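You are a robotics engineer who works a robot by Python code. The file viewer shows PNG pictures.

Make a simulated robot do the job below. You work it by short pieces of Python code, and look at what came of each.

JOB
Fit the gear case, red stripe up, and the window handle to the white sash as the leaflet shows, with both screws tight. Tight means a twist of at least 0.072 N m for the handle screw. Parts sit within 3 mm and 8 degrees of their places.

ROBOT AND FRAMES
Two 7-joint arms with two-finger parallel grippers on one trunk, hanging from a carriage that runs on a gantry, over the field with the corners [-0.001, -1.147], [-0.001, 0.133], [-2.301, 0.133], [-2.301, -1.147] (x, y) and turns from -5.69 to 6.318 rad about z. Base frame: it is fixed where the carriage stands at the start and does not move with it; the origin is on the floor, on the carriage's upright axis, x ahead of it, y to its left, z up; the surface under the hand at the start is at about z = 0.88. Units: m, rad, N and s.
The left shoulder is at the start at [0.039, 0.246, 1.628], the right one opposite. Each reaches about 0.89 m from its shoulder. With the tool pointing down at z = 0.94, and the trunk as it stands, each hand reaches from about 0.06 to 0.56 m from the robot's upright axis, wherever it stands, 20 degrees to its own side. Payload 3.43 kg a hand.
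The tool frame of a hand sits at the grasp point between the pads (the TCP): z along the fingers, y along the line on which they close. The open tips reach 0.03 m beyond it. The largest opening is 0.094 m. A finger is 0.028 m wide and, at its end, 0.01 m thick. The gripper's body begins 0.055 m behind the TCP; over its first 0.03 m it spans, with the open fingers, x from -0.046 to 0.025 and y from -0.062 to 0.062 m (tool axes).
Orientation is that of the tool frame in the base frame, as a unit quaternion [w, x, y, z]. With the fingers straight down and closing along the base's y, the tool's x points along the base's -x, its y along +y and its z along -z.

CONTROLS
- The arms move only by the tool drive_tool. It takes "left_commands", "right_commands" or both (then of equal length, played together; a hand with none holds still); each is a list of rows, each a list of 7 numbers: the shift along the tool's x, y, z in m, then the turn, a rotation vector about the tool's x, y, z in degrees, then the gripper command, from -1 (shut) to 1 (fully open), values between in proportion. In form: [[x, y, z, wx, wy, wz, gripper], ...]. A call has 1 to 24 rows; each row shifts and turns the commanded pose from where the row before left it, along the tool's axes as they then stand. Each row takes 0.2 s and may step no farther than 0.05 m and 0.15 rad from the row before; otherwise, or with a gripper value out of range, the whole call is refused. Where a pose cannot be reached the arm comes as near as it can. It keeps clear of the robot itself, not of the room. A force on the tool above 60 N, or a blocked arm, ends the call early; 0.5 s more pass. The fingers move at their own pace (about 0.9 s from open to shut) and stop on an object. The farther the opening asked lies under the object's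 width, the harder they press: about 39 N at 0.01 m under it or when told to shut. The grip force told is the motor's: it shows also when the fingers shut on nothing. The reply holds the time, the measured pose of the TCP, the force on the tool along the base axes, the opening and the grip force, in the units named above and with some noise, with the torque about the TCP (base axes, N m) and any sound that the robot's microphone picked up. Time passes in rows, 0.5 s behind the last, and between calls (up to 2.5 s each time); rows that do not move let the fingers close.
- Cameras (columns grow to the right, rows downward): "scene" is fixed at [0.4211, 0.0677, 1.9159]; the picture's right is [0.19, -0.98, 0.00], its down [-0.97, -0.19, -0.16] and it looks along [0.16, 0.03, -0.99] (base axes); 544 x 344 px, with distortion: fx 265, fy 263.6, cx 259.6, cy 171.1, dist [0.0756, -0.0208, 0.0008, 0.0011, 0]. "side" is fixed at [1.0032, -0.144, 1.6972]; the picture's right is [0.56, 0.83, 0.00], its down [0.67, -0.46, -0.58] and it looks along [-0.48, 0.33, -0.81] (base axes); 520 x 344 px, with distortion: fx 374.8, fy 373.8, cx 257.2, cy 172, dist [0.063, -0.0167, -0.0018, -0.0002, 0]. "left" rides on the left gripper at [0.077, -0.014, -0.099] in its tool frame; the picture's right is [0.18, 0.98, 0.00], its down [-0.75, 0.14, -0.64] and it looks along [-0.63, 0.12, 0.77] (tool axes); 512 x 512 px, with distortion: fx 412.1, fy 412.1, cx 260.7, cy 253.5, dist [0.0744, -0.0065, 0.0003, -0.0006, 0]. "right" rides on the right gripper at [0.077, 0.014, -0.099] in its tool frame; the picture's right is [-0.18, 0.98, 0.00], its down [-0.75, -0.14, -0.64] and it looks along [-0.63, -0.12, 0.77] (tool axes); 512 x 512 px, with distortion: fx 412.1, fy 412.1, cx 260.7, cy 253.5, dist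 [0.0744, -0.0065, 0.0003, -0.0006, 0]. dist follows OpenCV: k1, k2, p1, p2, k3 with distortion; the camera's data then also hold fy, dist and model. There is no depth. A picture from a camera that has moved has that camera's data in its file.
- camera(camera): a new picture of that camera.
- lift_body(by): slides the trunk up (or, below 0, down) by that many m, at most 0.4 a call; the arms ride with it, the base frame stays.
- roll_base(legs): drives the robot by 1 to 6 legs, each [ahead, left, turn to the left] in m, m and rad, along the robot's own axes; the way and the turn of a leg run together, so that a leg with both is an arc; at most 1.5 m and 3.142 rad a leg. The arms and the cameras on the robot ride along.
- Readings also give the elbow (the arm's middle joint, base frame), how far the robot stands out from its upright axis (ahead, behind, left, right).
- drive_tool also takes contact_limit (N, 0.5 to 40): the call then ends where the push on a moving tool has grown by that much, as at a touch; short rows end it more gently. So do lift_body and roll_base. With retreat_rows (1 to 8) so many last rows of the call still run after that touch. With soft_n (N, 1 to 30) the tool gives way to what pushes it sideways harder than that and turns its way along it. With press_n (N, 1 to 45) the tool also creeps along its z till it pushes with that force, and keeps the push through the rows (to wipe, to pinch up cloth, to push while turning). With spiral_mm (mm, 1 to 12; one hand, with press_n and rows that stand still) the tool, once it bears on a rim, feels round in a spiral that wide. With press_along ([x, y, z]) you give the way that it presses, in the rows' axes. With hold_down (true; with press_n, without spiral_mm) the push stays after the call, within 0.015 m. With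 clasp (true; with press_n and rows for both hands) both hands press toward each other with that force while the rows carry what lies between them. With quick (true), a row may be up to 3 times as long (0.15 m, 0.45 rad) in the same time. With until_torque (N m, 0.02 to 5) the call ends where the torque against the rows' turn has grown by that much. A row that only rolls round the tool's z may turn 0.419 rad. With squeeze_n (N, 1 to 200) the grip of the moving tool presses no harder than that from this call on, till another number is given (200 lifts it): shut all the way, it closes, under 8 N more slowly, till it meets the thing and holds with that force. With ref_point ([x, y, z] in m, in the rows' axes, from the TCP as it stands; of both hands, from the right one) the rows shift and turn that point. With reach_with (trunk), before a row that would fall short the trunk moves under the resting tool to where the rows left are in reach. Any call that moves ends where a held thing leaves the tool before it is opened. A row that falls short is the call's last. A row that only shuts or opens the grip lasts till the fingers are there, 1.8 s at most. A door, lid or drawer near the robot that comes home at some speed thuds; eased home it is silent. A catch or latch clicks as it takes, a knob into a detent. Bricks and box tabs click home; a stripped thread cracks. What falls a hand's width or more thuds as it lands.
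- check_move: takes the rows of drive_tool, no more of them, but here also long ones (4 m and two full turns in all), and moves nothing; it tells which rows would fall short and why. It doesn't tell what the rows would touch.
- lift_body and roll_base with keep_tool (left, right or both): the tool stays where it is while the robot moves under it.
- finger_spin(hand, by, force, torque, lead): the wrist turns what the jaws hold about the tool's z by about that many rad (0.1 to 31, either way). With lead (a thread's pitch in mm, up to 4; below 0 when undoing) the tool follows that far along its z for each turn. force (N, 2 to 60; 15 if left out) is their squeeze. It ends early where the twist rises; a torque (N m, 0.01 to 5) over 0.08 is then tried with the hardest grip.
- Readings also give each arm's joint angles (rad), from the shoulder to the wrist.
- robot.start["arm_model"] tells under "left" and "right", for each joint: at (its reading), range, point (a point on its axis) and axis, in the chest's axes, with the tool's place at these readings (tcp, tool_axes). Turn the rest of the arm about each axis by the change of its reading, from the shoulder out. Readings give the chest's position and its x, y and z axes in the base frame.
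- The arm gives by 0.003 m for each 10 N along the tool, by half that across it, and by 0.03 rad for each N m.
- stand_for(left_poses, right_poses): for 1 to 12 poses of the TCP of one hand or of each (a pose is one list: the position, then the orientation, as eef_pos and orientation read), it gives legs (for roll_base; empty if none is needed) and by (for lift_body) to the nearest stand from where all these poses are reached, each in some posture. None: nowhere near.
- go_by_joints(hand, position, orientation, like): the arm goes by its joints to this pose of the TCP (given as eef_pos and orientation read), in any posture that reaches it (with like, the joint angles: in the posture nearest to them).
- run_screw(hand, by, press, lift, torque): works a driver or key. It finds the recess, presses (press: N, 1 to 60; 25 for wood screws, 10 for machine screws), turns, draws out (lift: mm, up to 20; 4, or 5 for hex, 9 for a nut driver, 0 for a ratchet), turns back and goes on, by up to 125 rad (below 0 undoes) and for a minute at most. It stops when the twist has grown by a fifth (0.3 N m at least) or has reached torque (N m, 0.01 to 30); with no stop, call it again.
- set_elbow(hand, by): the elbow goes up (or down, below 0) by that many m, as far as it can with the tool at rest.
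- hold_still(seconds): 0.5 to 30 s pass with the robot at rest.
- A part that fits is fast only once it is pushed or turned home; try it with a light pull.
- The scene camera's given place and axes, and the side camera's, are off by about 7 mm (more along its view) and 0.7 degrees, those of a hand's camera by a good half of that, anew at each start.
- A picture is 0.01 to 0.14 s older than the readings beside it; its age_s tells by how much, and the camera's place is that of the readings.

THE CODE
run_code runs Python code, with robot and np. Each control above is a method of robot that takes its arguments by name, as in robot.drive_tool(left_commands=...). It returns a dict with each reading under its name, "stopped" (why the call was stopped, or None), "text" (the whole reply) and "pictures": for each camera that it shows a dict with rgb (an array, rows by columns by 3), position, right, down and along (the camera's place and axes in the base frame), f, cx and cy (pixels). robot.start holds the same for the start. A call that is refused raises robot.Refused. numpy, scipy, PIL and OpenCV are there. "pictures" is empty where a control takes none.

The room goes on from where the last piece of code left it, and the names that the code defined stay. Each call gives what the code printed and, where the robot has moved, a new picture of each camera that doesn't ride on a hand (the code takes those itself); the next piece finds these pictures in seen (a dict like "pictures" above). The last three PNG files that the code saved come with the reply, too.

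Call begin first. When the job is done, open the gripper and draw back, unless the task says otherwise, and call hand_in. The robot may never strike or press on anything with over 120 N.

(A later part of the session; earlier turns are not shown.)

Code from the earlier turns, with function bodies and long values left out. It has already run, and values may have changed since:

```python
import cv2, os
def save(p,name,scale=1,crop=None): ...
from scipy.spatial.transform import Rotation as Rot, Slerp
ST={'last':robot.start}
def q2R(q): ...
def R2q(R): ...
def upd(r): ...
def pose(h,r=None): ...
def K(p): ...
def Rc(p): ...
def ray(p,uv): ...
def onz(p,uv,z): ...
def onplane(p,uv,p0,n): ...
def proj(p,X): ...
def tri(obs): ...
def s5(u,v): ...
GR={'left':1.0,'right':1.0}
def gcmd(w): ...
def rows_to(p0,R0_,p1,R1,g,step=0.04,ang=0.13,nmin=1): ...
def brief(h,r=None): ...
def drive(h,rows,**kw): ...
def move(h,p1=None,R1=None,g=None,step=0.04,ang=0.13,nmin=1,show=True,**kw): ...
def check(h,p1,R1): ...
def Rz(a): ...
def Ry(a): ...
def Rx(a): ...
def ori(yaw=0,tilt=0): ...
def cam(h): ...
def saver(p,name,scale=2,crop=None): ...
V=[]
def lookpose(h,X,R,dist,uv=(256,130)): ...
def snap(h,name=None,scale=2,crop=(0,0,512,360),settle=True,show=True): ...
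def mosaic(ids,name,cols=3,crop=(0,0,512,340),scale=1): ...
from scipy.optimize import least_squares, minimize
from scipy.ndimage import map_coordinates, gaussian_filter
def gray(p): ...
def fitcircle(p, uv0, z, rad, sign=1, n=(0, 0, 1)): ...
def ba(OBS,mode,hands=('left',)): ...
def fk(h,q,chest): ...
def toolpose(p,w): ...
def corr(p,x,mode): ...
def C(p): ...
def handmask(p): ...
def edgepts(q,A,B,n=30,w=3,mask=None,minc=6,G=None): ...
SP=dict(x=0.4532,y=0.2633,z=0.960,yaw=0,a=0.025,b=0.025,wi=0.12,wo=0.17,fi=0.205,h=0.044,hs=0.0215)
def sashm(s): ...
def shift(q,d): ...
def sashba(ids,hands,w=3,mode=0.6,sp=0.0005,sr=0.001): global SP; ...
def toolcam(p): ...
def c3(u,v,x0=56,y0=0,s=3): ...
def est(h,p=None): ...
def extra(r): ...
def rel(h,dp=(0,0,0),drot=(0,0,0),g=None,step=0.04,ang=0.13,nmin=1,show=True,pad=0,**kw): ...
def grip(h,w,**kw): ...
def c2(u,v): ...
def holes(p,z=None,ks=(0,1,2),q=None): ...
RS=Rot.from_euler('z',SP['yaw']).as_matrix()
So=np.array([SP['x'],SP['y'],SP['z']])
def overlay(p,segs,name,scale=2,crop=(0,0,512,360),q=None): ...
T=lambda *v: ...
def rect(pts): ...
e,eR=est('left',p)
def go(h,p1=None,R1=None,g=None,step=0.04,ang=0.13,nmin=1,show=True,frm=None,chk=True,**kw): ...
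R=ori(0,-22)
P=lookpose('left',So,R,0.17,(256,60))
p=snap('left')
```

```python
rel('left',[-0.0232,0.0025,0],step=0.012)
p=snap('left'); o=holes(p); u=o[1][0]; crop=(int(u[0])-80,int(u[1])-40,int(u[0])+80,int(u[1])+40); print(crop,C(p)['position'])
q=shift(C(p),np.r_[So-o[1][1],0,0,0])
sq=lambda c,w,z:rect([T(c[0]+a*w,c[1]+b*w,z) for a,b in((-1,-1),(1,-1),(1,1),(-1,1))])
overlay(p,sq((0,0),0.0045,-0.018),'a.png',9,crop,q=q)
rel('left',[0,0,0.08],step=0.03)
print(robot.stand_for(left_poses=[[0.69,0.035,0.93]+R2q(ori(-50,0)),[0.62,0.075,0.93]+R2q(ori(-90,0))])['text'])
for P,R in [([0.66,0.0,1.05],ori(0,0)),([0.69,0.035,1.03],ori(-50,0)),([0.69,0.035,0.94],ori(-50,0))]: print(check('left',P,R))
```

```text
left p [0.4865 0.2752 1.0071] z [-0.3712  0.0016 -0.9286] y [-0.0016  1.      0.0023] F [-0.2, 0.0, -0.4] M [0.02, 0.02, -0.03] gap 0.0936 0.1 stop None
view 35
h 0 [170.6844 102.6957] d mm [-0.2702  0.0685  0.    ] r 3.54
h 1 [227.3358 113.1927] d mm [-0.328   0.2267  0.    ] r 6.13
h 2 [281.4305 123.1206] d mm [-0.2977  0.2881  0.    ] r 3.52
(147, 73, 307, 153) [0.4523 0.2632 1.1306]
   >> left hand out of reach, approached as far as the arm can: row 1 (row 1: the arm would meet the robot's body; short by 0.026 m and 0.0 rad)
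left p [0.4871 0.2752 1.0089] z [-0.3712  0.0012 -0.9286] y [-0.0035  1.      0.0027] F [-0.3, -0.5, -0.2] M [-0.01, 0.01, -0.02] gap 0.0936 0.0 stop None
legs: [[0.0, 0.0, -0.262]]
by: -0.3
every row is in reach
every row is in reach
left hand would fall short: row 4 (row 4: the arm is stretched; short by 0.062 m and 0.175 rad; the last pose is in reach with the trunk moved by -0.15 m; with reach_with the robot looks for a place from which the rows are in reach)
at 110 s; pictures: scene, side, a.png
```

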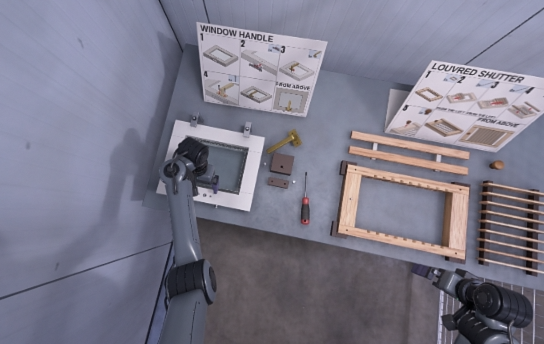

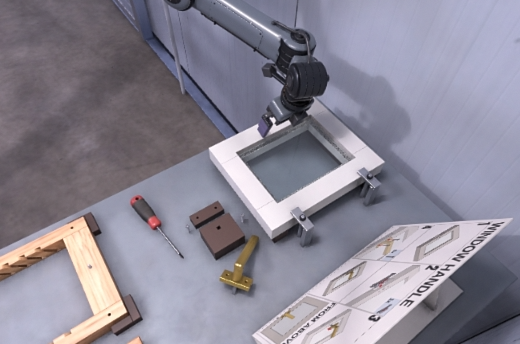

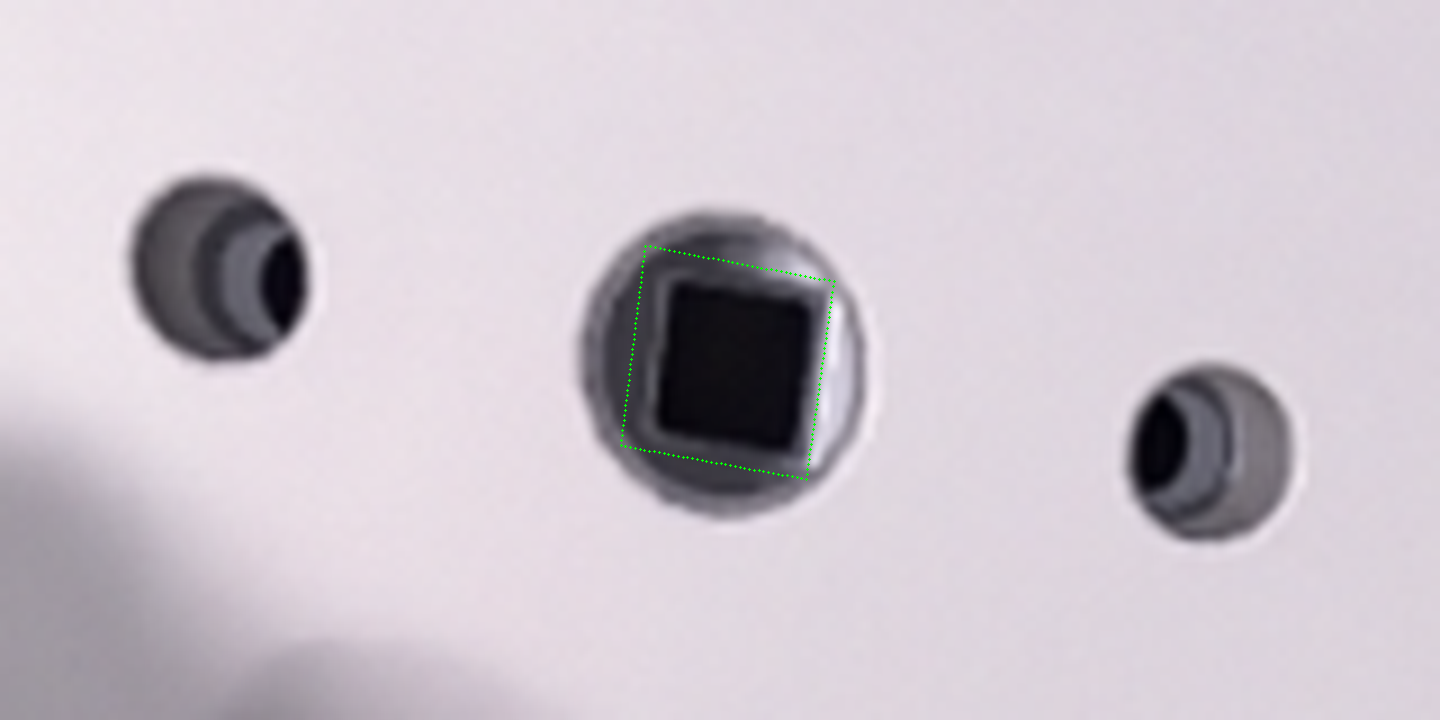

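```python
go('left',[0.52,0.22,1.06],ori(0,0))
Hc=np.array([0.70,0.02,0.92])
n0=len(V)
for k,(y,t,d,uv) in enumerate([(-50,10,0.22,(256,150)),(0,10,0.22,(256,150)),(40,18,0.22,(256,150))]):
    R=ori(y,t); P=lookpose('left',Hc,R,d,uv); print(P)
    try: go('left',P,R)
    except RuntimeError as e: print('skip',e); continue
    p=snap('left','abc'[k]+'.png',3,(56,0,456,300))
```

```text
left p [0.5222 0.2207 1.0606] z [-0.002 -0.002 -1.   ] y [ 0.004  1.    -0.002] F [0.1, -0.2, -0.5] M [0.02, 0.01, -0.02] gap 0.0936 0.0 stop None
   err mm [0.8303 0.5601 0.1625] deg [-0.0734  0.1881 -0.1604]
[0.6768 0.0458 1.0143]
left p [0.6765 0.0456 1.0144] z [ 0.1087 -0.1343 -0.985 ] y [ 0.7673  0.6413 -0.0028] F [0.5, -0.6, 0.6] M [-0.01, -0.02, 0.0] gap 0.0936 0.1 stop None
   err mm [-1.2035 -0.2309 -0.8335] deg [ 0.0343  0.1843 -0.0882]
view 36
[0.6653 0.0188 1.0143]
left p [0.6676 0.0194 1.0143] z [ 0.1773 -0.004  -0.9841] y [ 0.0004  1.     -0.004 ] F [0.2, 1.1, -0.2] M [0.01, -0.02, 0.01] gap 0.0936 0.0 stop None
   err mm [ 0.4202  0.1672 -0.2924] deg [-0.1149 -0.0926  0.0083]
view 37
[ 0.6644 -0.0115  1.0086]
left p [ 0.6656 -0.011   1.0088] z [ 0.2356  0.1966 -0.9518] y [-0.6397  0.7686  0.0004] F [-0.2, -0.2, 0.0] M [-0.02, 0.02, -0.02] gap 0.0936 0.0 stop None
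   err mm [ 1.1367  0.3682 -0.6849] deg [-0.0915  0.0839 -0.1769]
view 38
at 118 s; pictures: scene, side, a.png, b.png, c.png
```

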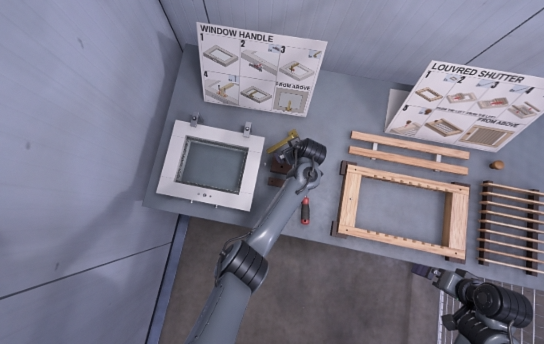

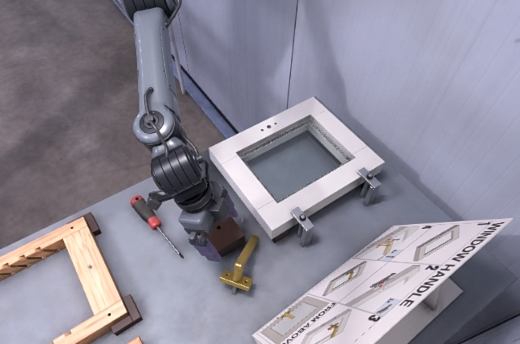

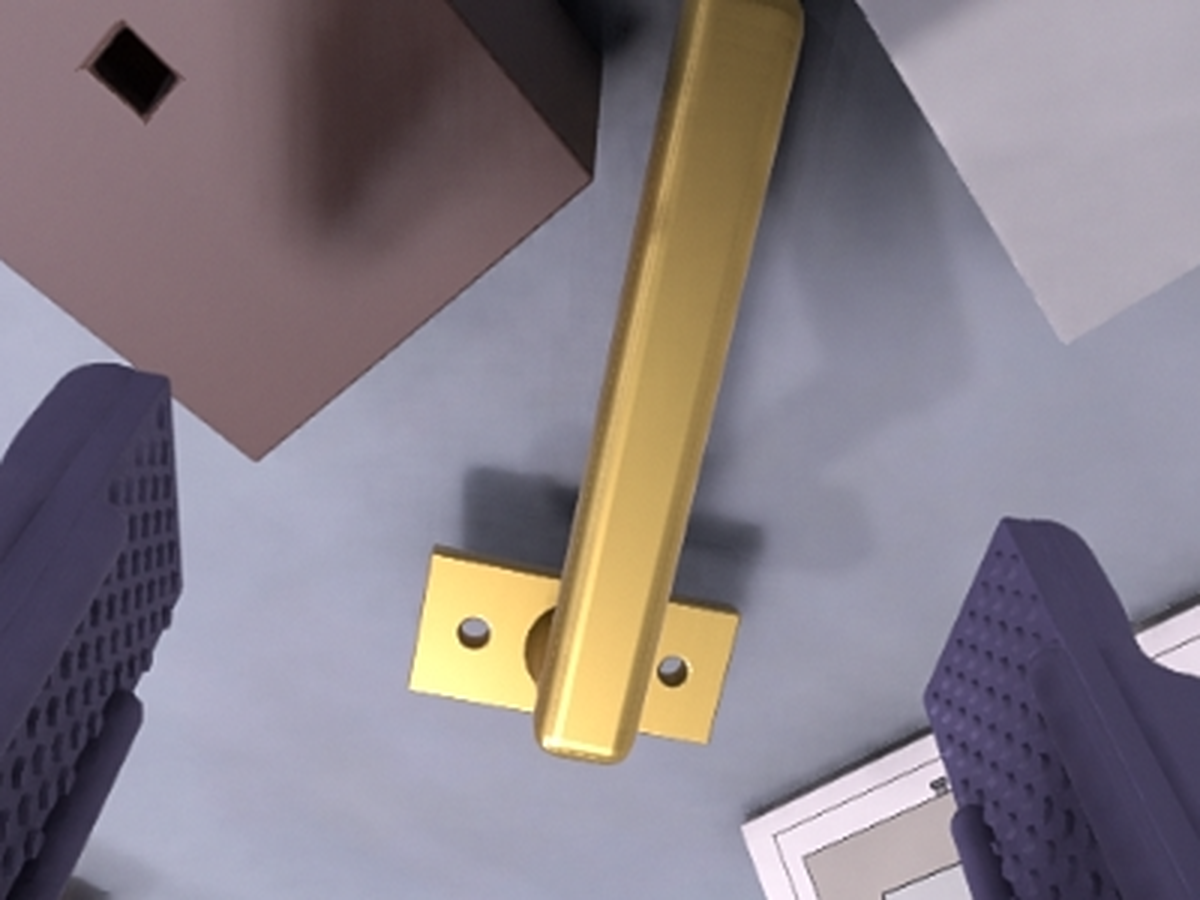

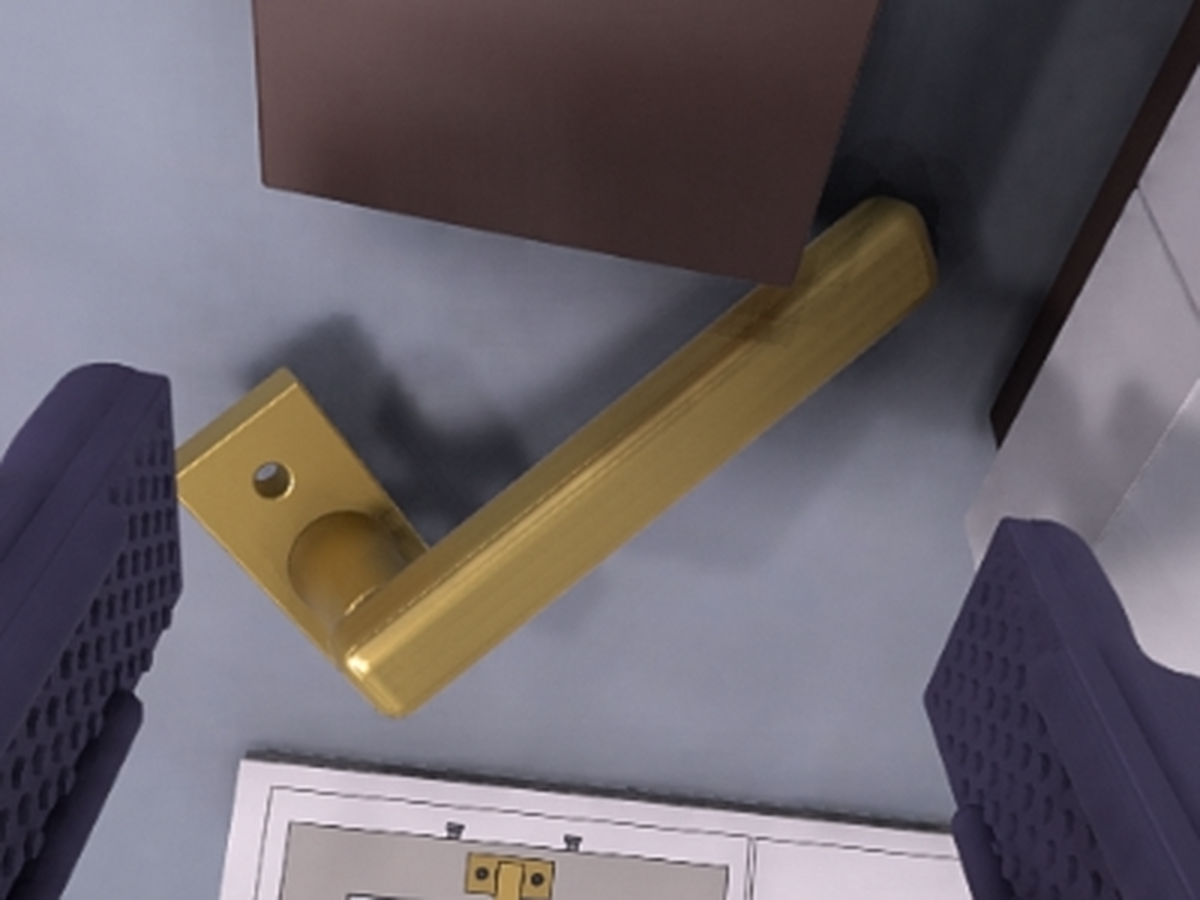

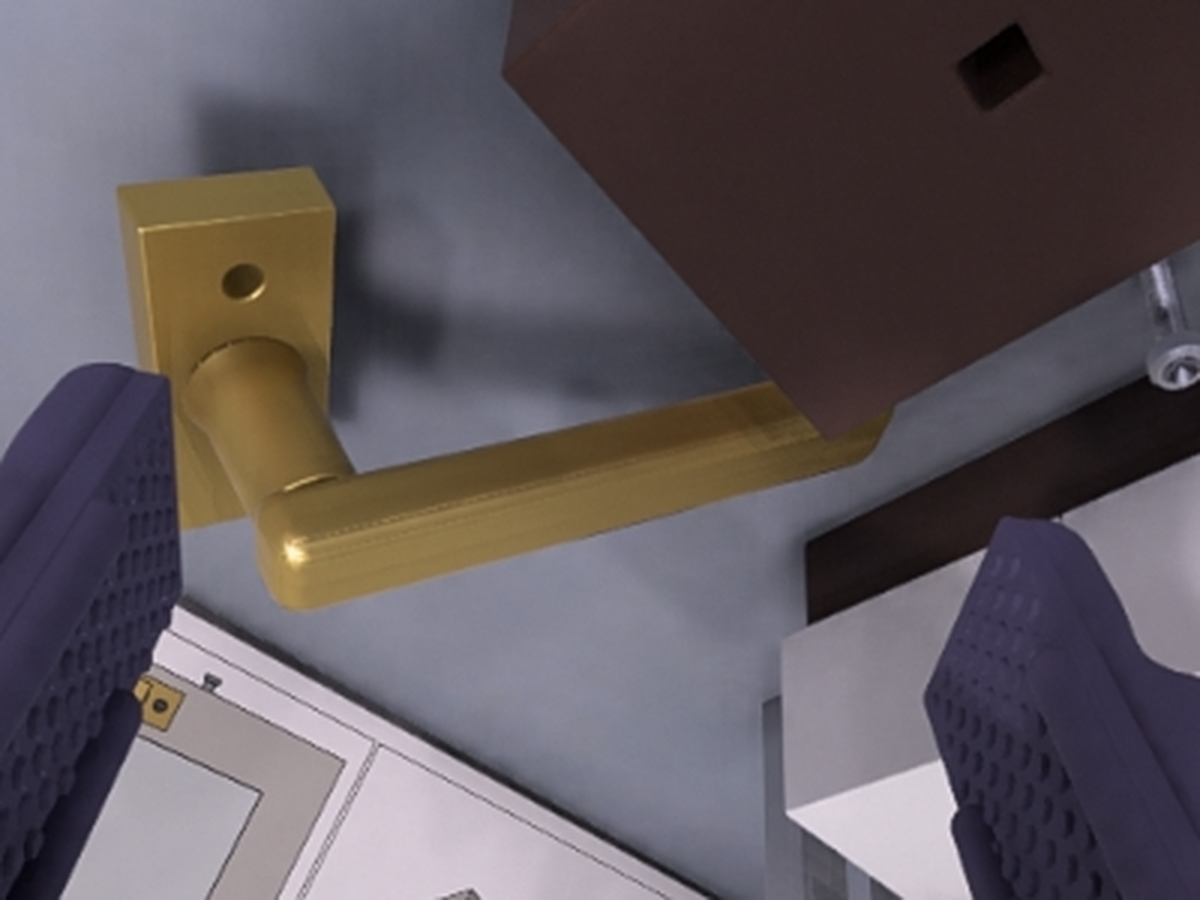

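```python
HO=[(36,(1,1,0),(434,553)),(36,(-1,1,0),(411,689)),(36,(-1,-1,0),(708,743)),(36,(1,-1,0),(740,616)),(36,'hp',(474,632)),(36,'hm',(673,671)),
(37,(1,1,0),(298,385)),(37,(1,1,-1),(285,367)),(37,'hp',(273,480)),
(38,(1,1,0),(334,207)),(38,(-1,1,0),(141,230)),(38,(1,1,-1),(311,167)),(38,(-1,1,-1),(118,186)),(38,'hp',(243,282))]
def hpt(k,d): return np.array([0,0.0215 if k=='hp' else -0.0215,0]) if isinstance(k,str) else np.array(k)*d
def f(x):
    R=Rot.from_euler('ZYX',x[3:6]).as_matrix()
    return np.concatenate([proj(C(i),x[:3]+R@hpt(k,x[6:9]))-c3(*uv) for i,k,uv in HO]+[[x[5]*100]])
r=least_squares(f,[0.74,-0.01,0.91,np.radians(130),0.5,0,0.014,0.032,0.01],x_scale=1e-3)
print(r.x[:3],np.degrees(r.x[3:6]),r.x[6:]*1e3,np.sqrt((r.fun**2).mean()))
Ho=r.x[:3]; HR=Rot.from_euler('ZYX',r.x[3:6]).as_matrix(); Hd=r.x[6:9]
def box(o,R,x,y,z):
    P=lambda i,j,k:o+R@np.array([x[i],y[j],z[k]]); s=[]
    for a in(0,1):
        for b in(0,1): s+=[(P(0,a,b),P(1,a,b)),(P(a,0,b),P(a,1,b)),(P(a,b,0),P(a,b,1))]
    return s
# lever silhouettes on the plane y=0 / z
for i,uvs in {38:[(760,383),(360,473),(850,465),(310,609),(258,540)],37:[(780,265),(440,545),(900,315),(420,705),(930,250)]}.items():
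    for uv in uvs: print(i,uv,[ (HR.T@(onplane(C(i),c3(*uv),Ho+HR[:,1]*s,HR[:,1])-Ho)*1e3).round(1) for s in(0.007,-0.007)])
for uv in [(682,10),(803,30),(560,580),(670,600),(537,730),(637,735),(580,762)]: print(uv,[(HR.T@(onplane(C(36),c3(*uv),Ho+HR[:,2]*s,HR[:,2])-Ho)*1e3).round(1) for s in(0.03,0.04)])
for n,uvs in dict(blockcorner={36:(592,178),37:(790,286),38:(828,438)},blockc2={36:(257,460),37:(264,184),38:(503,72)},sash={36:(1066,343),38:(788,812)}).items(): print(n,tri([(C(i),c3(*uv)) for i,uv in uvs.items()]))
print('screw2',tri([(C(38),c3(1176,368)),(C(14),c2(768,360))]))
```

```text
[ 0.7421 -0.0201  0.9171] [126.0368  31.8751  -0.0707] [14.4771 32.81    9.3775] 0.46471171115543697
38 (760, 383) [array([89.5,  7. , 28. ]), array([102.9,  -7. ,  16.1])]
38 (360, 473) [array([ 8.2,  7. , 28.5]), array([14.2, -7. , 16.8])]
38 (850, 465) [array([95.6,  7. , 51.2]), array([109.6,  -7. ,  41.4])]
38 (310, 609) [array([-9.5,  7. , 51.5]), array([-5.2, -7. , 41.8])]
38 (258, 540) [array([-11.9,   7. ,  37. ]), array([-7.7, -7. , 26. ])]
37 (780, 265) [array([95. ,  7. , 25.8]), array([105.8,  -7. ,   1.9])]
37 (440, 545) [array([16. ,  7. , 28.6]), array([17.1, -7. ,  5.1])]
37 (900, 315) [array([95. ,  7. , 60.5]), array([105.8,  -7. ,  40.8])]
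37 (420, 705) [array([-3. ,  7. , 62.3]), array([-4.2, -7. , 42.9])]
37 (930, 250) [array([108.3,   7. ,  51.6]), array([120.7,  -7. ,  30.8])]
(682, 10) [array([110.9,   9.3,  30. ]), array([108.5,  10.3,  40. ])]
(803, 30) [array([113. , -10.3,  30. ]), array([110.5,  -8.4,  40. ])]
(560, 580) [array([19.2,  9.4, 30. ]), array([20.9, 10.5, 40. ])]
(670, 600) [array([ 19.8, -11.4,  30. ]), array([21.5, -9.4, 40. ])]
(537, 730) [array([-9.8,  7.7, 30. ]), array([-6.8,  8.8, 40. ])]
(637, 735) [array([ -7.1, -11.4,  30. ]), array([-4.2, -9.4, 40. ])]
(580, 762) [array([-14.5,  -1.8,  30. ]), array([-11.3,  -0.2,  40. ])]
blockcorner (array([0.6683, 0.0477, 0.9193]), [0.0003576169128294776, 0.000353786553740473, 0.00025749889983768174])
blockc2 (array([ 0.6686, -0.0316,  0.9197]), [0.00029849830190571664, 9.783833773466087e-05, 0.000244609164240494])
sash (array([0.7084, 0.0939, 0.9588]), [0.0006476831326782072, 0.0006476831326783049])
screw2 (array([0.6191, 0.0751, 0.9122]), [0.00010184097896884527, 0.00010184097896898293])
at 118 s; pictures: none, as the robot has not moved
```

```python
go('left',[0.64,0.0,1.13],ori(40,10))
r=upd(robot.lift_body(by=-0.10)); extra(r); brief('left'); print(r['chest position'])
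Rrel=ori(0,17)   # tool in the handle frame
Rh=HR@Rrel; Ph=Ho+HR@np.array([0.0162,0,0.0527]); print(Ph,Rh)
print(check('left',Ph-0.07*Rh[:,2],Rh))
p0,R0_=est('left'); rows=rows_to(p0,R0_,Ph-0.07*Rh[:,2],Rh,1,0.1,0.3)+[[0,0,0.035,0,0,0,1]]*2
print(robot.check_move(left_commands=rows)['text'])
```

```text
left p [ 0.6393 -0.0014  1.1304] z [ 0.1354  0.111  -0.9846] y [-0.6445  0.7646 -0.0025] F [0.0, -0.1, 0.3] M [-0.01, 0.02, -0.01] gap 0.0936 0.0 stop None
   err mm [-0.983  -0.9598 -0.3021] deg [-0.0805 -0.1583  0.0847]
left p [0.6406 0.0007 1.0316] z [ 0.1373  0.1116 -0.9842] y [-0.6445  0.7646 -0.0032] F [0.3, -0.1, -1.1] M [0.03, 0.02, 0.0] gap 0.0936 0.1 stop None
[-0.0023, -0.1, 1.487]
[0.7176 0.0135 0.9533] [[ 0.5689 -0.8083  0.152 ]
 [-0.7813 -0.5888 -0.2069]
 [ 0.2567 -0.001  -0.9665]]
every row is in reach
every row is in reach
at 121 s; pictures: scene, side
```

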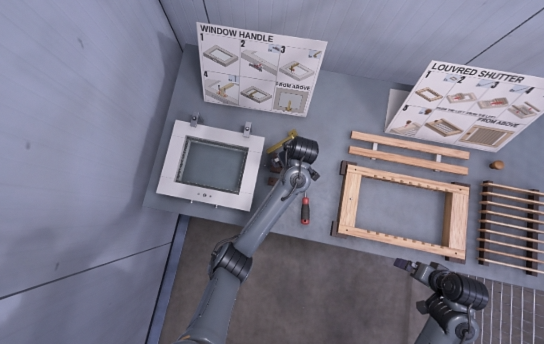

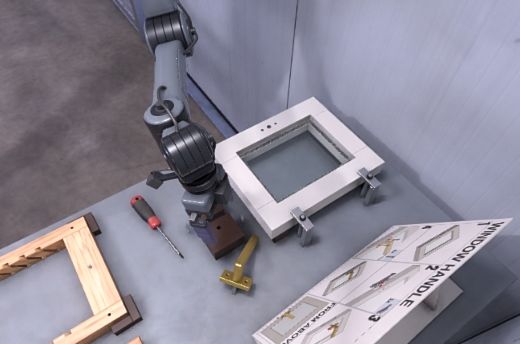

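```python
go('left',Ph-0.07*Rh[:,2],Rh,g=gcmd(0.04))
go('left',Ph-0.035*Rh[:,2],Rh,step=0.015)
p=snap('left')
def hsegs(o,R): return box(o,R,(-.0145,.0145),(-.0328,.0328),(-.0094,0))+box(o,R,(-.009,.111),(-.009,.009),(.029,.043))+box(o,R,(-.0035,.0035),(-.0035,.0035),(-.040,-.0094))
overlay(p,hsegs(Ho,HR),'a.png',3,(56,0,456,340)); print(ST['last']['left_joint angles'])
```

```text
left p [0.7086 0.026  1.019 ] z [ 0.1517 -0.2045 -0.967 ] y [-0.8099 -0.5865 -0.0031] F [0.1, -0.3, -0.7] M [0.05, 0.0, -0.02] gap 0.0396 0.1 stop None
   err mm [ 0.9139 -0.3452 -1.5741] deg [ 0.2252 -0.0843 -0.074 ]
left p [0.7131 0.0209 0.9877] z [ 0.152  -0.2042 -0.9671] y [-0.8084 -0.5887 -0.0027] F [0.4, -0.1, -0.1] M [-0.04, -0.02, 0.01] gap 0.0396 0.0 stop None
   err mm [ 0.1427 -0.0125  0.5639] deg [ 0.1565  0.0206 -0.0192]
view 39
[0.712, -0.079, 0.552, 0.874, 0.679, -1.272, 1.457]
at 126 s; pictures: scene, side, a.png
```

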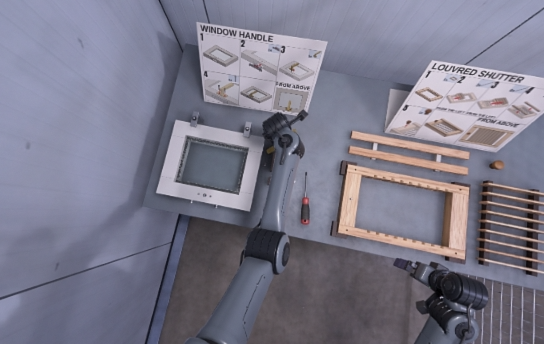

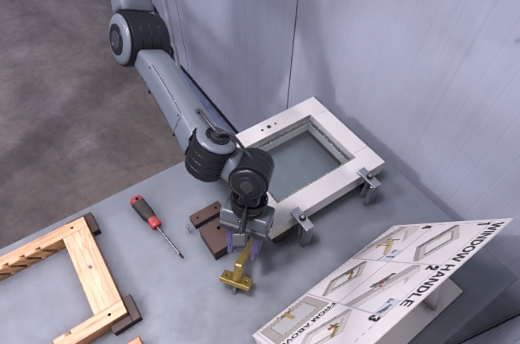

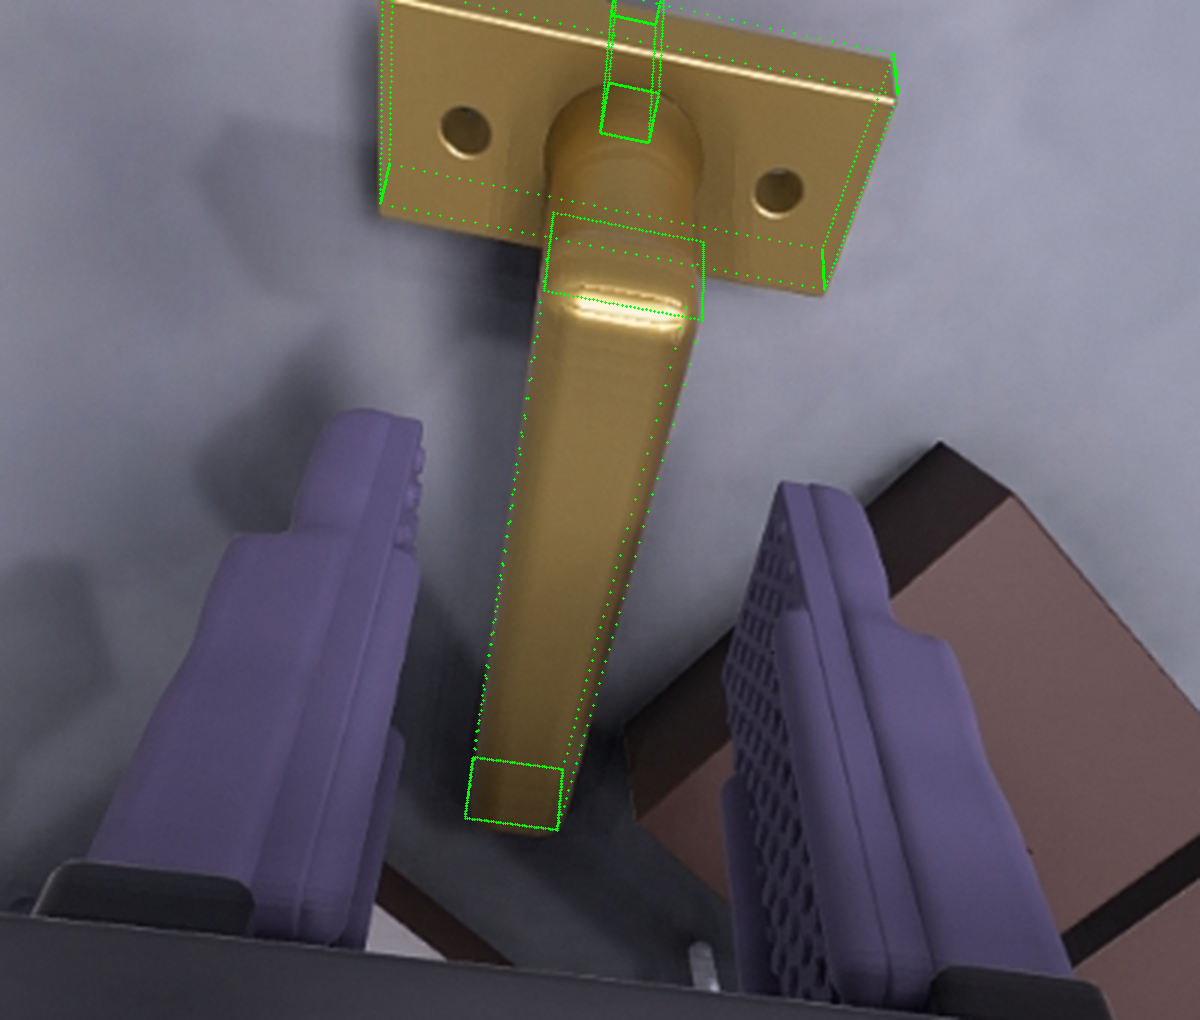

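```python
e,eR=est('left')
rel('left',Ph-e-0.0004*Rh[:,1],step=0.007,contact_limit=4)
snap('left','a.png')
grip('left',0,squeeze_n=6)
grip('left',0,squeeze_n=200)
p=snap('left'); overlay(p,hsegs(Ho,HR),'b.png',3,(56,0,456,340)); print(ST['last']['left_mean force'],ST['last']['left_moment'])
```

```text
left p [0.7171 0.0123 0.9541] z [ 0.152  -0.2042 -0.9671] y [-0.8084 -0.5887 -0.0027] F [0.0, 0.1, -0.4] M [0.02, 0.01, -0.01] gap 0.0396 0.1 stop None
view 40
left p [0.7189 0.0114 0.952 ] z [ 0.1452 -0.2051 -0.9679] y [-0.8078 -0.5895  0.0037] F [-0.4, 0.3, -0.6] M [-0.02, 0.02, 0.01] gap 0.0187 7.4 stop None
left p [0.7189 0.0114 0.952 ] z [ 0.1452 -0.2051 -0.9679] y [-0.8078 -0.5895  0.0037] F [0.2, -0.3, 0.8] M [0.0, -0.02, 0.02] gap 0.0182 38.4 stop None
view 41
[0.02, 0.06, -0.23] [0.05, 0.01, 0.03]
at 132 s; pictures: scene, side, a.png, b.png
```

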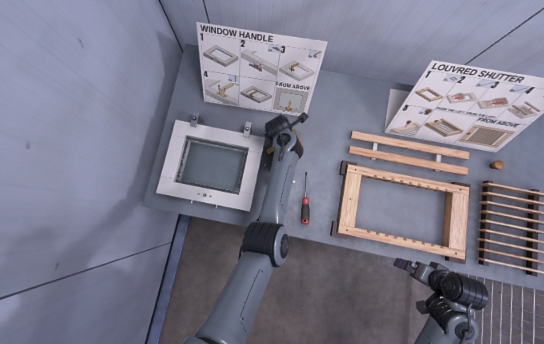

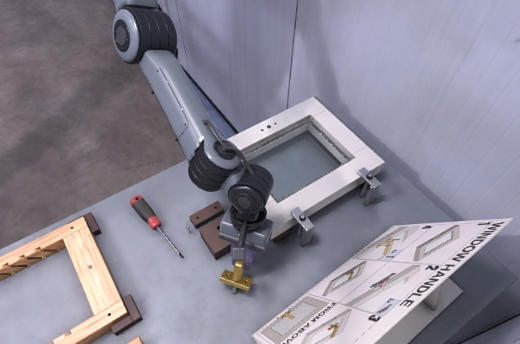

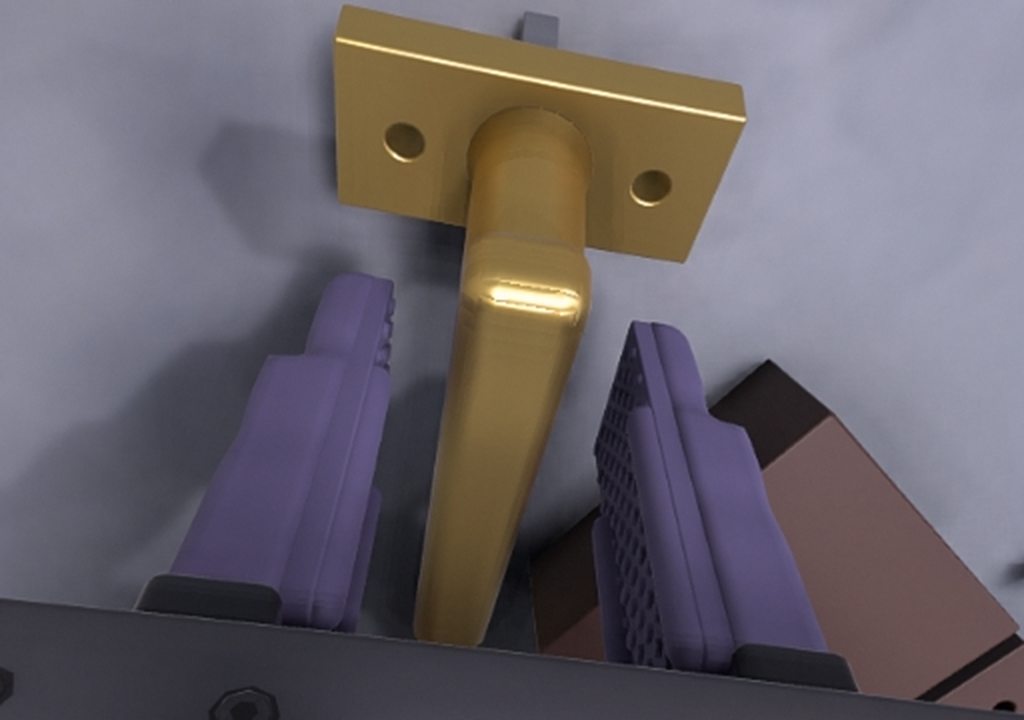

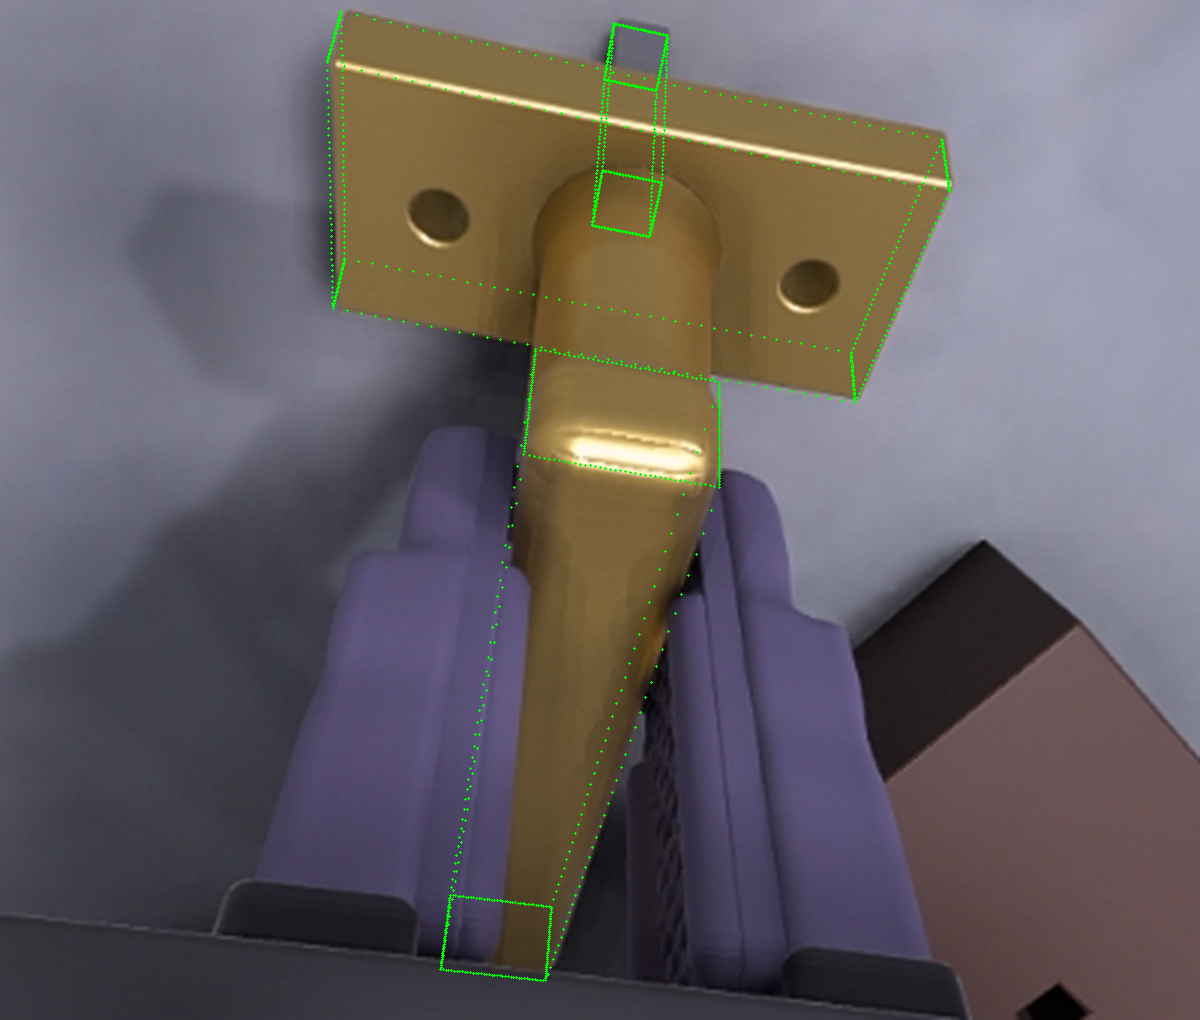

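```python
rel('left',[0,0,0.03],step=0.006,pad=3); print(ST['last']['left_mean force'],ST['last']['left_moment'])
r=upd(robot.lift_body(by=0.10)); extra(r); brief('left'); print(r['chest position'])
p=snap('left'); save(p,'a.png',6,(150,0,390,150))
```

```text
left p [0.7181 0.0131 0.9832] z [ 0.1452 -0.2051 -0.9679] y [-0.8078 -0.5895  0.0037] F [-0.9, -0.3, -1.5] M [-0.02, 0.01, -0.01] gap 0.0182 39.5 stop None
[-0.23, 0.15, -1.26] [-0.02, 0.01, -0.01]
left p [0.7167 0.014  1.0817] z [ 0.1452 -0.2051 -0.9679] y [-0.8078 -0.5895  0.0037] F [-0.5, -0.9, -0.5] M [-0.01, 0.0, -0.02] gap 0.0182 39.0 stop None
[-0.0013, -0.0996, 1.5862]
view 42
at 136 s; pictures: scene, side, a.png
```

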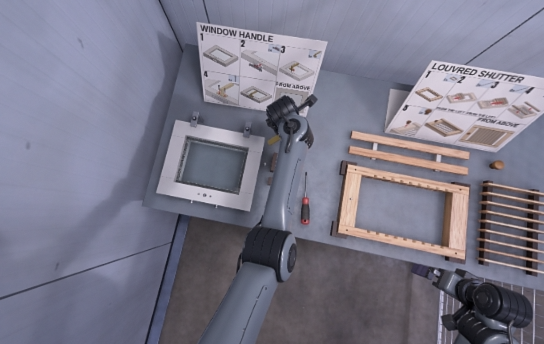

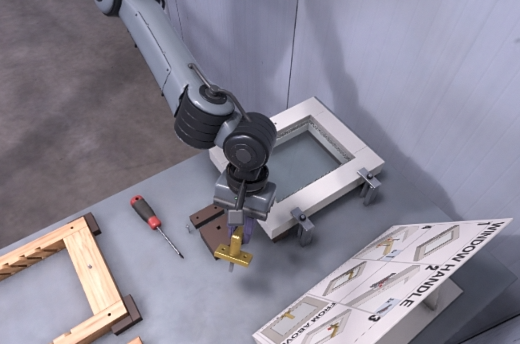

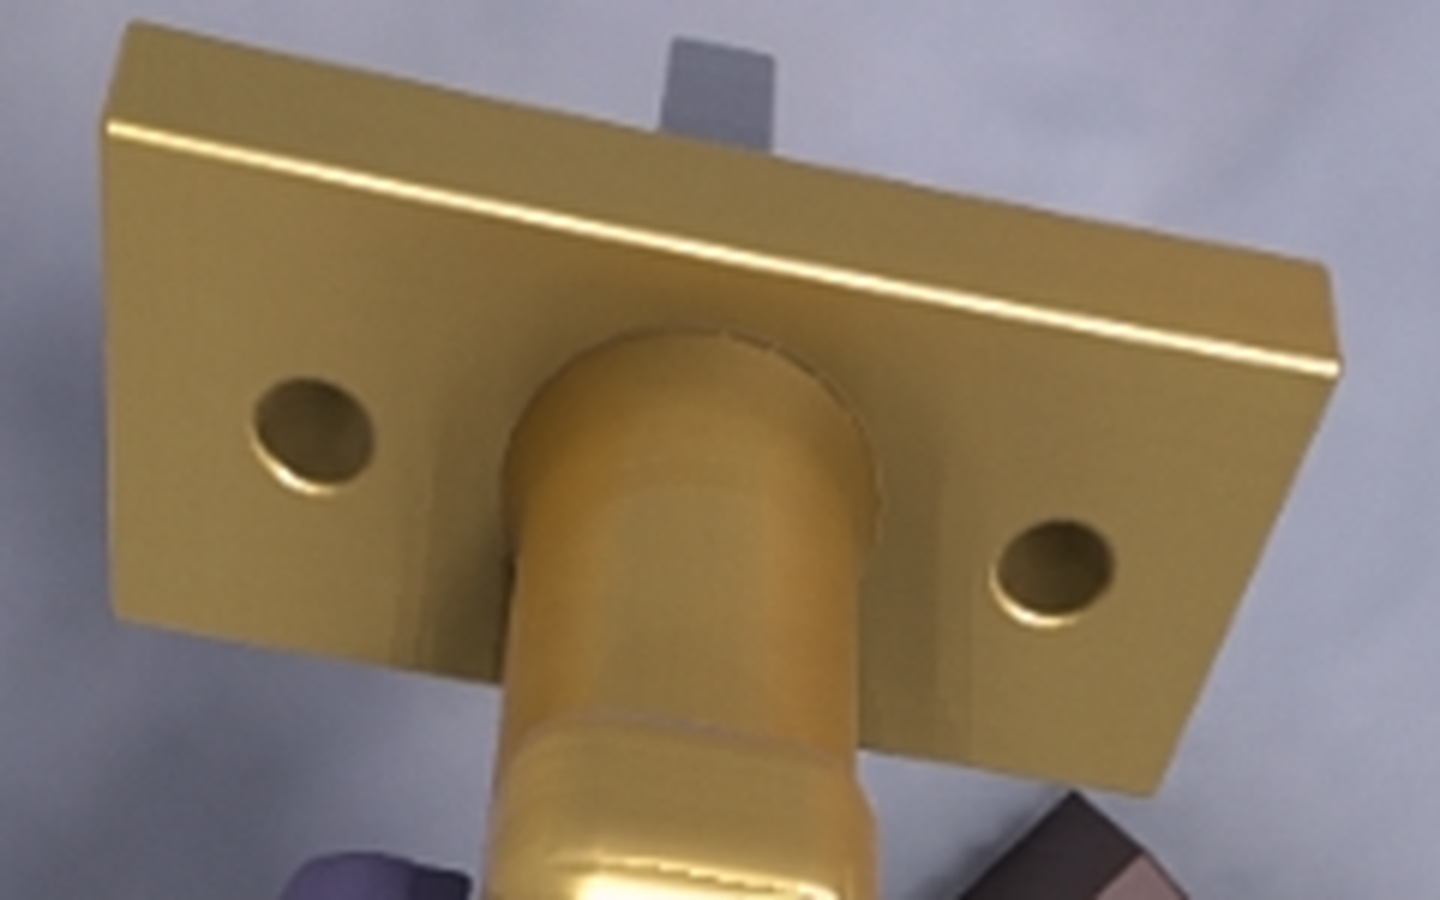

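```python
tp,tR=toolpose(V[41],0.6); ho=tR.T@(Ho-tp); hR=tR.T@HR
print(ho*1e3,np.degrees(Rot.from_matrix(hR@Rrel).as_rotvec()))
q=toolcam(V[42]); c6=lambda u,v:c3(u,v,150,0,6)
O=[((-1,-1,0),(103,125)),((-1,1,0),(1342,370)),((1,-1,0),(113,616)),((1,1,0),(1156,799)),((-1,-1,-1),(130,18)),((-1,1,-1),(1326,264)),('hm',(313,436)),('hp',(1052,573))]
def f(x):
    o=ho+x[:3]; R=Rot.from_rotvec(x[3:6]).as_matrix()@hR
    r=[(proj(q,o+R@hpt(k,x[6:9]))-c6(*uv))/0.4 for k,uv in O]
    r+=[(proj(q,o+R@np.array([-x[10],s*x[10],-x[9]]))-c6(*uv))/0.4 for s,uv in((-1,(673,36)),(1,(776,55)))]
    return np.concatenate(r+[x[:3]/0.0015,x[3:6]/0.015,(x[6:9]-Hd)/0.0003,[(x[9]-0.0403)/0.001,(x[10]-0.0035)/0.0002]])
r=least_squares(f,np.r_[np.zeros(6),Hd,0.04,0.0035],x_scale=1e-3); print(r.x*1e3,r.cost)
ho2=ho+r.x[:3]; hR2=Rot.from_rotvec(r.x[3:6]).as_matrix()@hR; HL=r.x[9]; HT=r.x[8]
print(ho2*1e3,np.degrees(Rot.from_matrix(hR2@Rrel).as_rotvec()))
Rhi=RS@hR2.T
tipT=ho2+hR2@np.array([0,0,-HL])
Phi=T(0,0.0003,0.015)-Rhi@tipT; print(Phi,Rhi)
print(check('left',[0.58,0.13,1.10],ori(60,5)))
go('left',[0.58,0.13,1.10],ori(60,5),step=0.025,ang=0.1)
go('left',Phi+[0,0,0.03],Rhi,step=0.025,ang=0.1)
p=snap('left','a.png'); holes(p); print(ST['last']['left_joint angles'])
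```

```text
[29.9523 -0.6169 44.0405] [0.3347 0.3071 0.0594]
[ 0.1439  0.5067  0.5999 -0.7003  1.9056 -6.9848 14.6325 32.7391  9.6329 41.2154  3.3953] 4.304173661380798
[30.0963 -0.1102 44.6404] [ 0.2957  0.4151 -0.3413]
[0.4687 0.2634 1.0668] [[-0.9542  0.0006  0.2993]
 [ 0.0026  1.      0.0062]
 [-0.2993  0.0067 -0.9541]]
every row is in reach
left p [0.5799 0.1278 1.0985] z [ 0.0529  0.0721 -0.996 ] y [-0.8663  0.4995 -0.0099] F [0.2, -0.8, -0.8] M [-0.01, 0.01, 0.02] gap 0.0182 39.2 stop None
   err mm [-0.9602 -1.1187 -0.7748] deg [-0.1457 -0.5284  0.1038]
left p [0.4699 0.2643 1.0991] z [ 0.2946  0.0079 -0.9556] y [-0.0012  1.      0.0079] F [-0.5, 0.4, -1.0] M [-0.06, 0.03, -0.02] gap 0.0182 39.0 stop None
   err mm [0.3729 1.0152 0.8291] deg [0.1435 0.2027 0.1288]
view 43
[0.044, -0.237, 1.086, 1.916, -0.604, -1.484, -0.152]
at 142 s; pictures: scene, side, a.png
```

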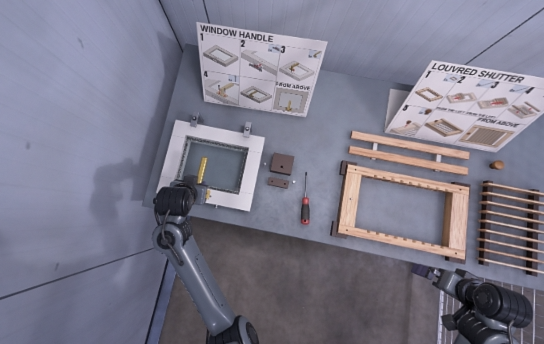

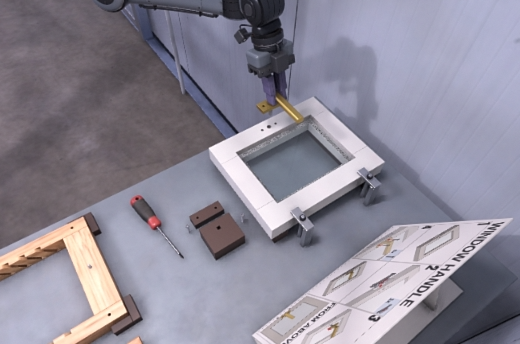

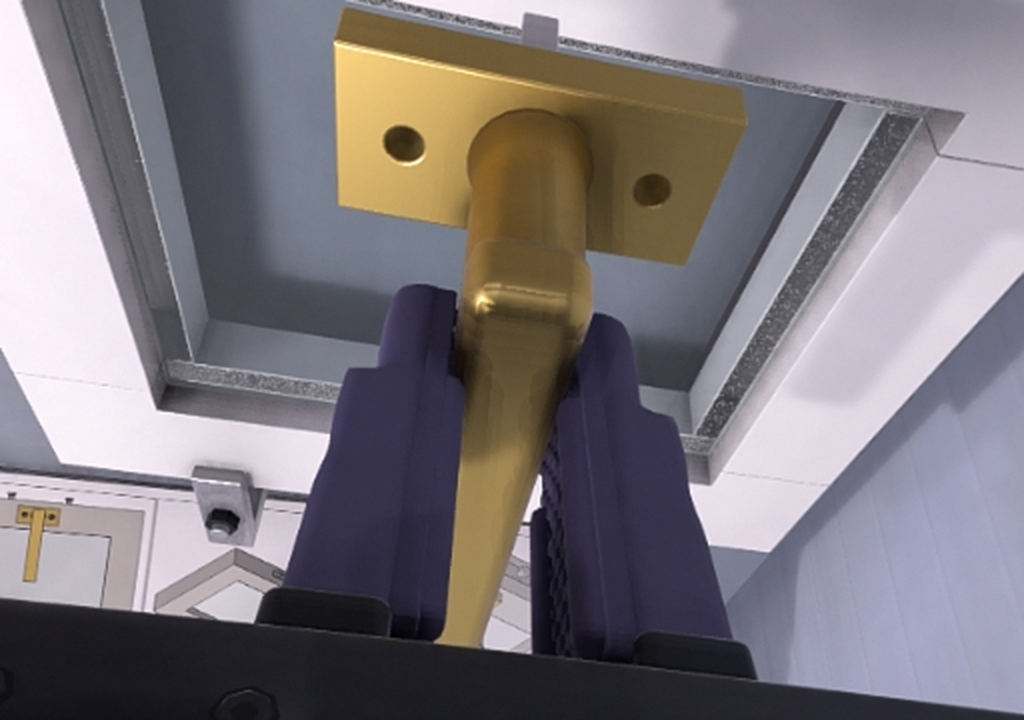

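```python
def goldmask(p):
    rgb=np.asarray(p['rgb']).astype(int); m=((rgb[...,0]-rgb[...,2]>25)&(rgb[...,1]-rgb[...,2]>12)).astype(np.uint8)
    m=cv2.morphologyEx(m,cv2.MORPH_OPEN,np.ones((3,3))); return cv2.dilate(m,np.ones((11,11)))>0
def locate(p,useholes=(),names=('front','innear','infar','inR','inL','outR','outL'),ws=(4,2.5),extra_mask=None,verbose=True,sp=0.001,sr=0.0015):
    q0=C(p); d=np.zeros(6); E,Hs=sashm(SP); m=handmask(p)|goldmask(p); G=gaussian_filter(gray(p),0.6)
    if extra_mask is not None: m|=extra_mask
    for w in ws:
        q=shift(q0,d); EO={}
        for n in names:
            e=edgepts(q,*E[n],40,w,m,G=G)
            if len(e)>=4: EO[n]=(np.array([a[0] for a in e]),np.array([a[1] for a in e]),np.array([a[2] for a in e]))
        HO_=[(k,fitcircle(q,proj(q,Hs['h%d'%k]),SP['z'],0.006 if k==1 else 0.0036)[0]) for k in useholes]
        def f(x):
            qq=shift(q0,x); r=[((proj(qq,E[n][0]+np.outer(t,E[n][1]-E[n][0]))-u)*nr).sum(1)/0.6 for n,(t,u,nr) in EO.items()]+[(proj(qq,Hs['h%d'%k])-uv)/0.25 for k,uv in HO_]
            r=np.concatenate(r); r=np.sign(r)*np.sqrt(2*np.log1p(r*r/2)); return np.r_[r,x[:3]/sp,x[3:]/sr]
        r=least_squares(f,d,x_scale=1e-3); d=r.x
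    q=shift(q0,d); tc=toolcam(p); tR=Rc(q)@Rc(tc).T; tp=q['position']-tR@tc['position']
    if verbose: print('locate d',d*1e3,'sd',np.sqrt(np.diag(np.linalg.inv(r.jac.T@r.jac)))[:3]*1e3,{n:len(v[0]) for n,v in EO.items()},'rms',round(float(np.sqrt((r.fun**2).mean())),2))
    return q,tp,tR
print(onz(C(43),c2(160,408),SP['z'])-So,onz(C(43),c2(710,483),SP['z'])-So)
q,tp,tR=locate(V[43]); print(RS.T@(tp+tR@tipT-So)*1e3,np.degrees(Rot.from_matrix(tR@hR2@RS.T).as_rotvec()))
go('left',T(0,0.0003,0.004)-Rhi@tipT,Rhi,frm=(tp,tR),step=0.01)
p=snap('left'); q,tp,tR=locate(p); print(RS.T@(tp+tR@tipT-So)*1e3,np.degrees(Rot.from_matrix(tR@hR2@RS.T).as_rotvec()))
def circ(c,r,n=16): return rect([c+r*np.array([np.cos(a),np.sin(a),0]) for a in np.linspace(0,2*np.pi,n,endpoint=False)])
overlay(p,list(sashm(SP)[0].values())+hsegs(tp+tR@ho2,tR@hR2),'a.png',3,(0,0,512,300),q=q); save(p,'b.png',6,(150,0,390,100))
```

```text
[ 0.203  -0.1172  0.    ] [0.2015 0.12   0.    ]
locate d [ 0.8581  0.067   0.5455 -0.9507  0.8822 -1.7616] sd [0.1252 0.2341 0.1382] {'innear': 21, 'infar': 11, 'inR': 35, 'inL': 40, 'outR': 8, 'outL': 26} rms 0.4
[ 0.6693  1.914  46.8879] [0.0878 0.2633 0.0788]
left p [0.4691 0.2623 1.056 ] z [ 0.2946  0.0079 -0.9556] y [-0.0012  1.      0.0079] F [0.7, 1.0, -0.1] M [0.03, 0.01, -0.02] gap 0.0182 39.0 stop None
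   err mm [-0.4513 -0.5637 -0.6715] deg [0.1507 0.2709 0.1244]
view 44
locate d [ 0.7626  1.0331  0.4433 -0.0723  0.386  -0.9962] sd [0.085  0.2158 0.1276] {'innear': 22, 'infar': 11, 'inR': 29, 'inL': 40, 'outL': 23} rms 0.32
[-1.0196  0.2045  3.5175] [0.0881 0.2654 0.0968]
at 144 s; pictures: scene, side, a.png, b.png
```

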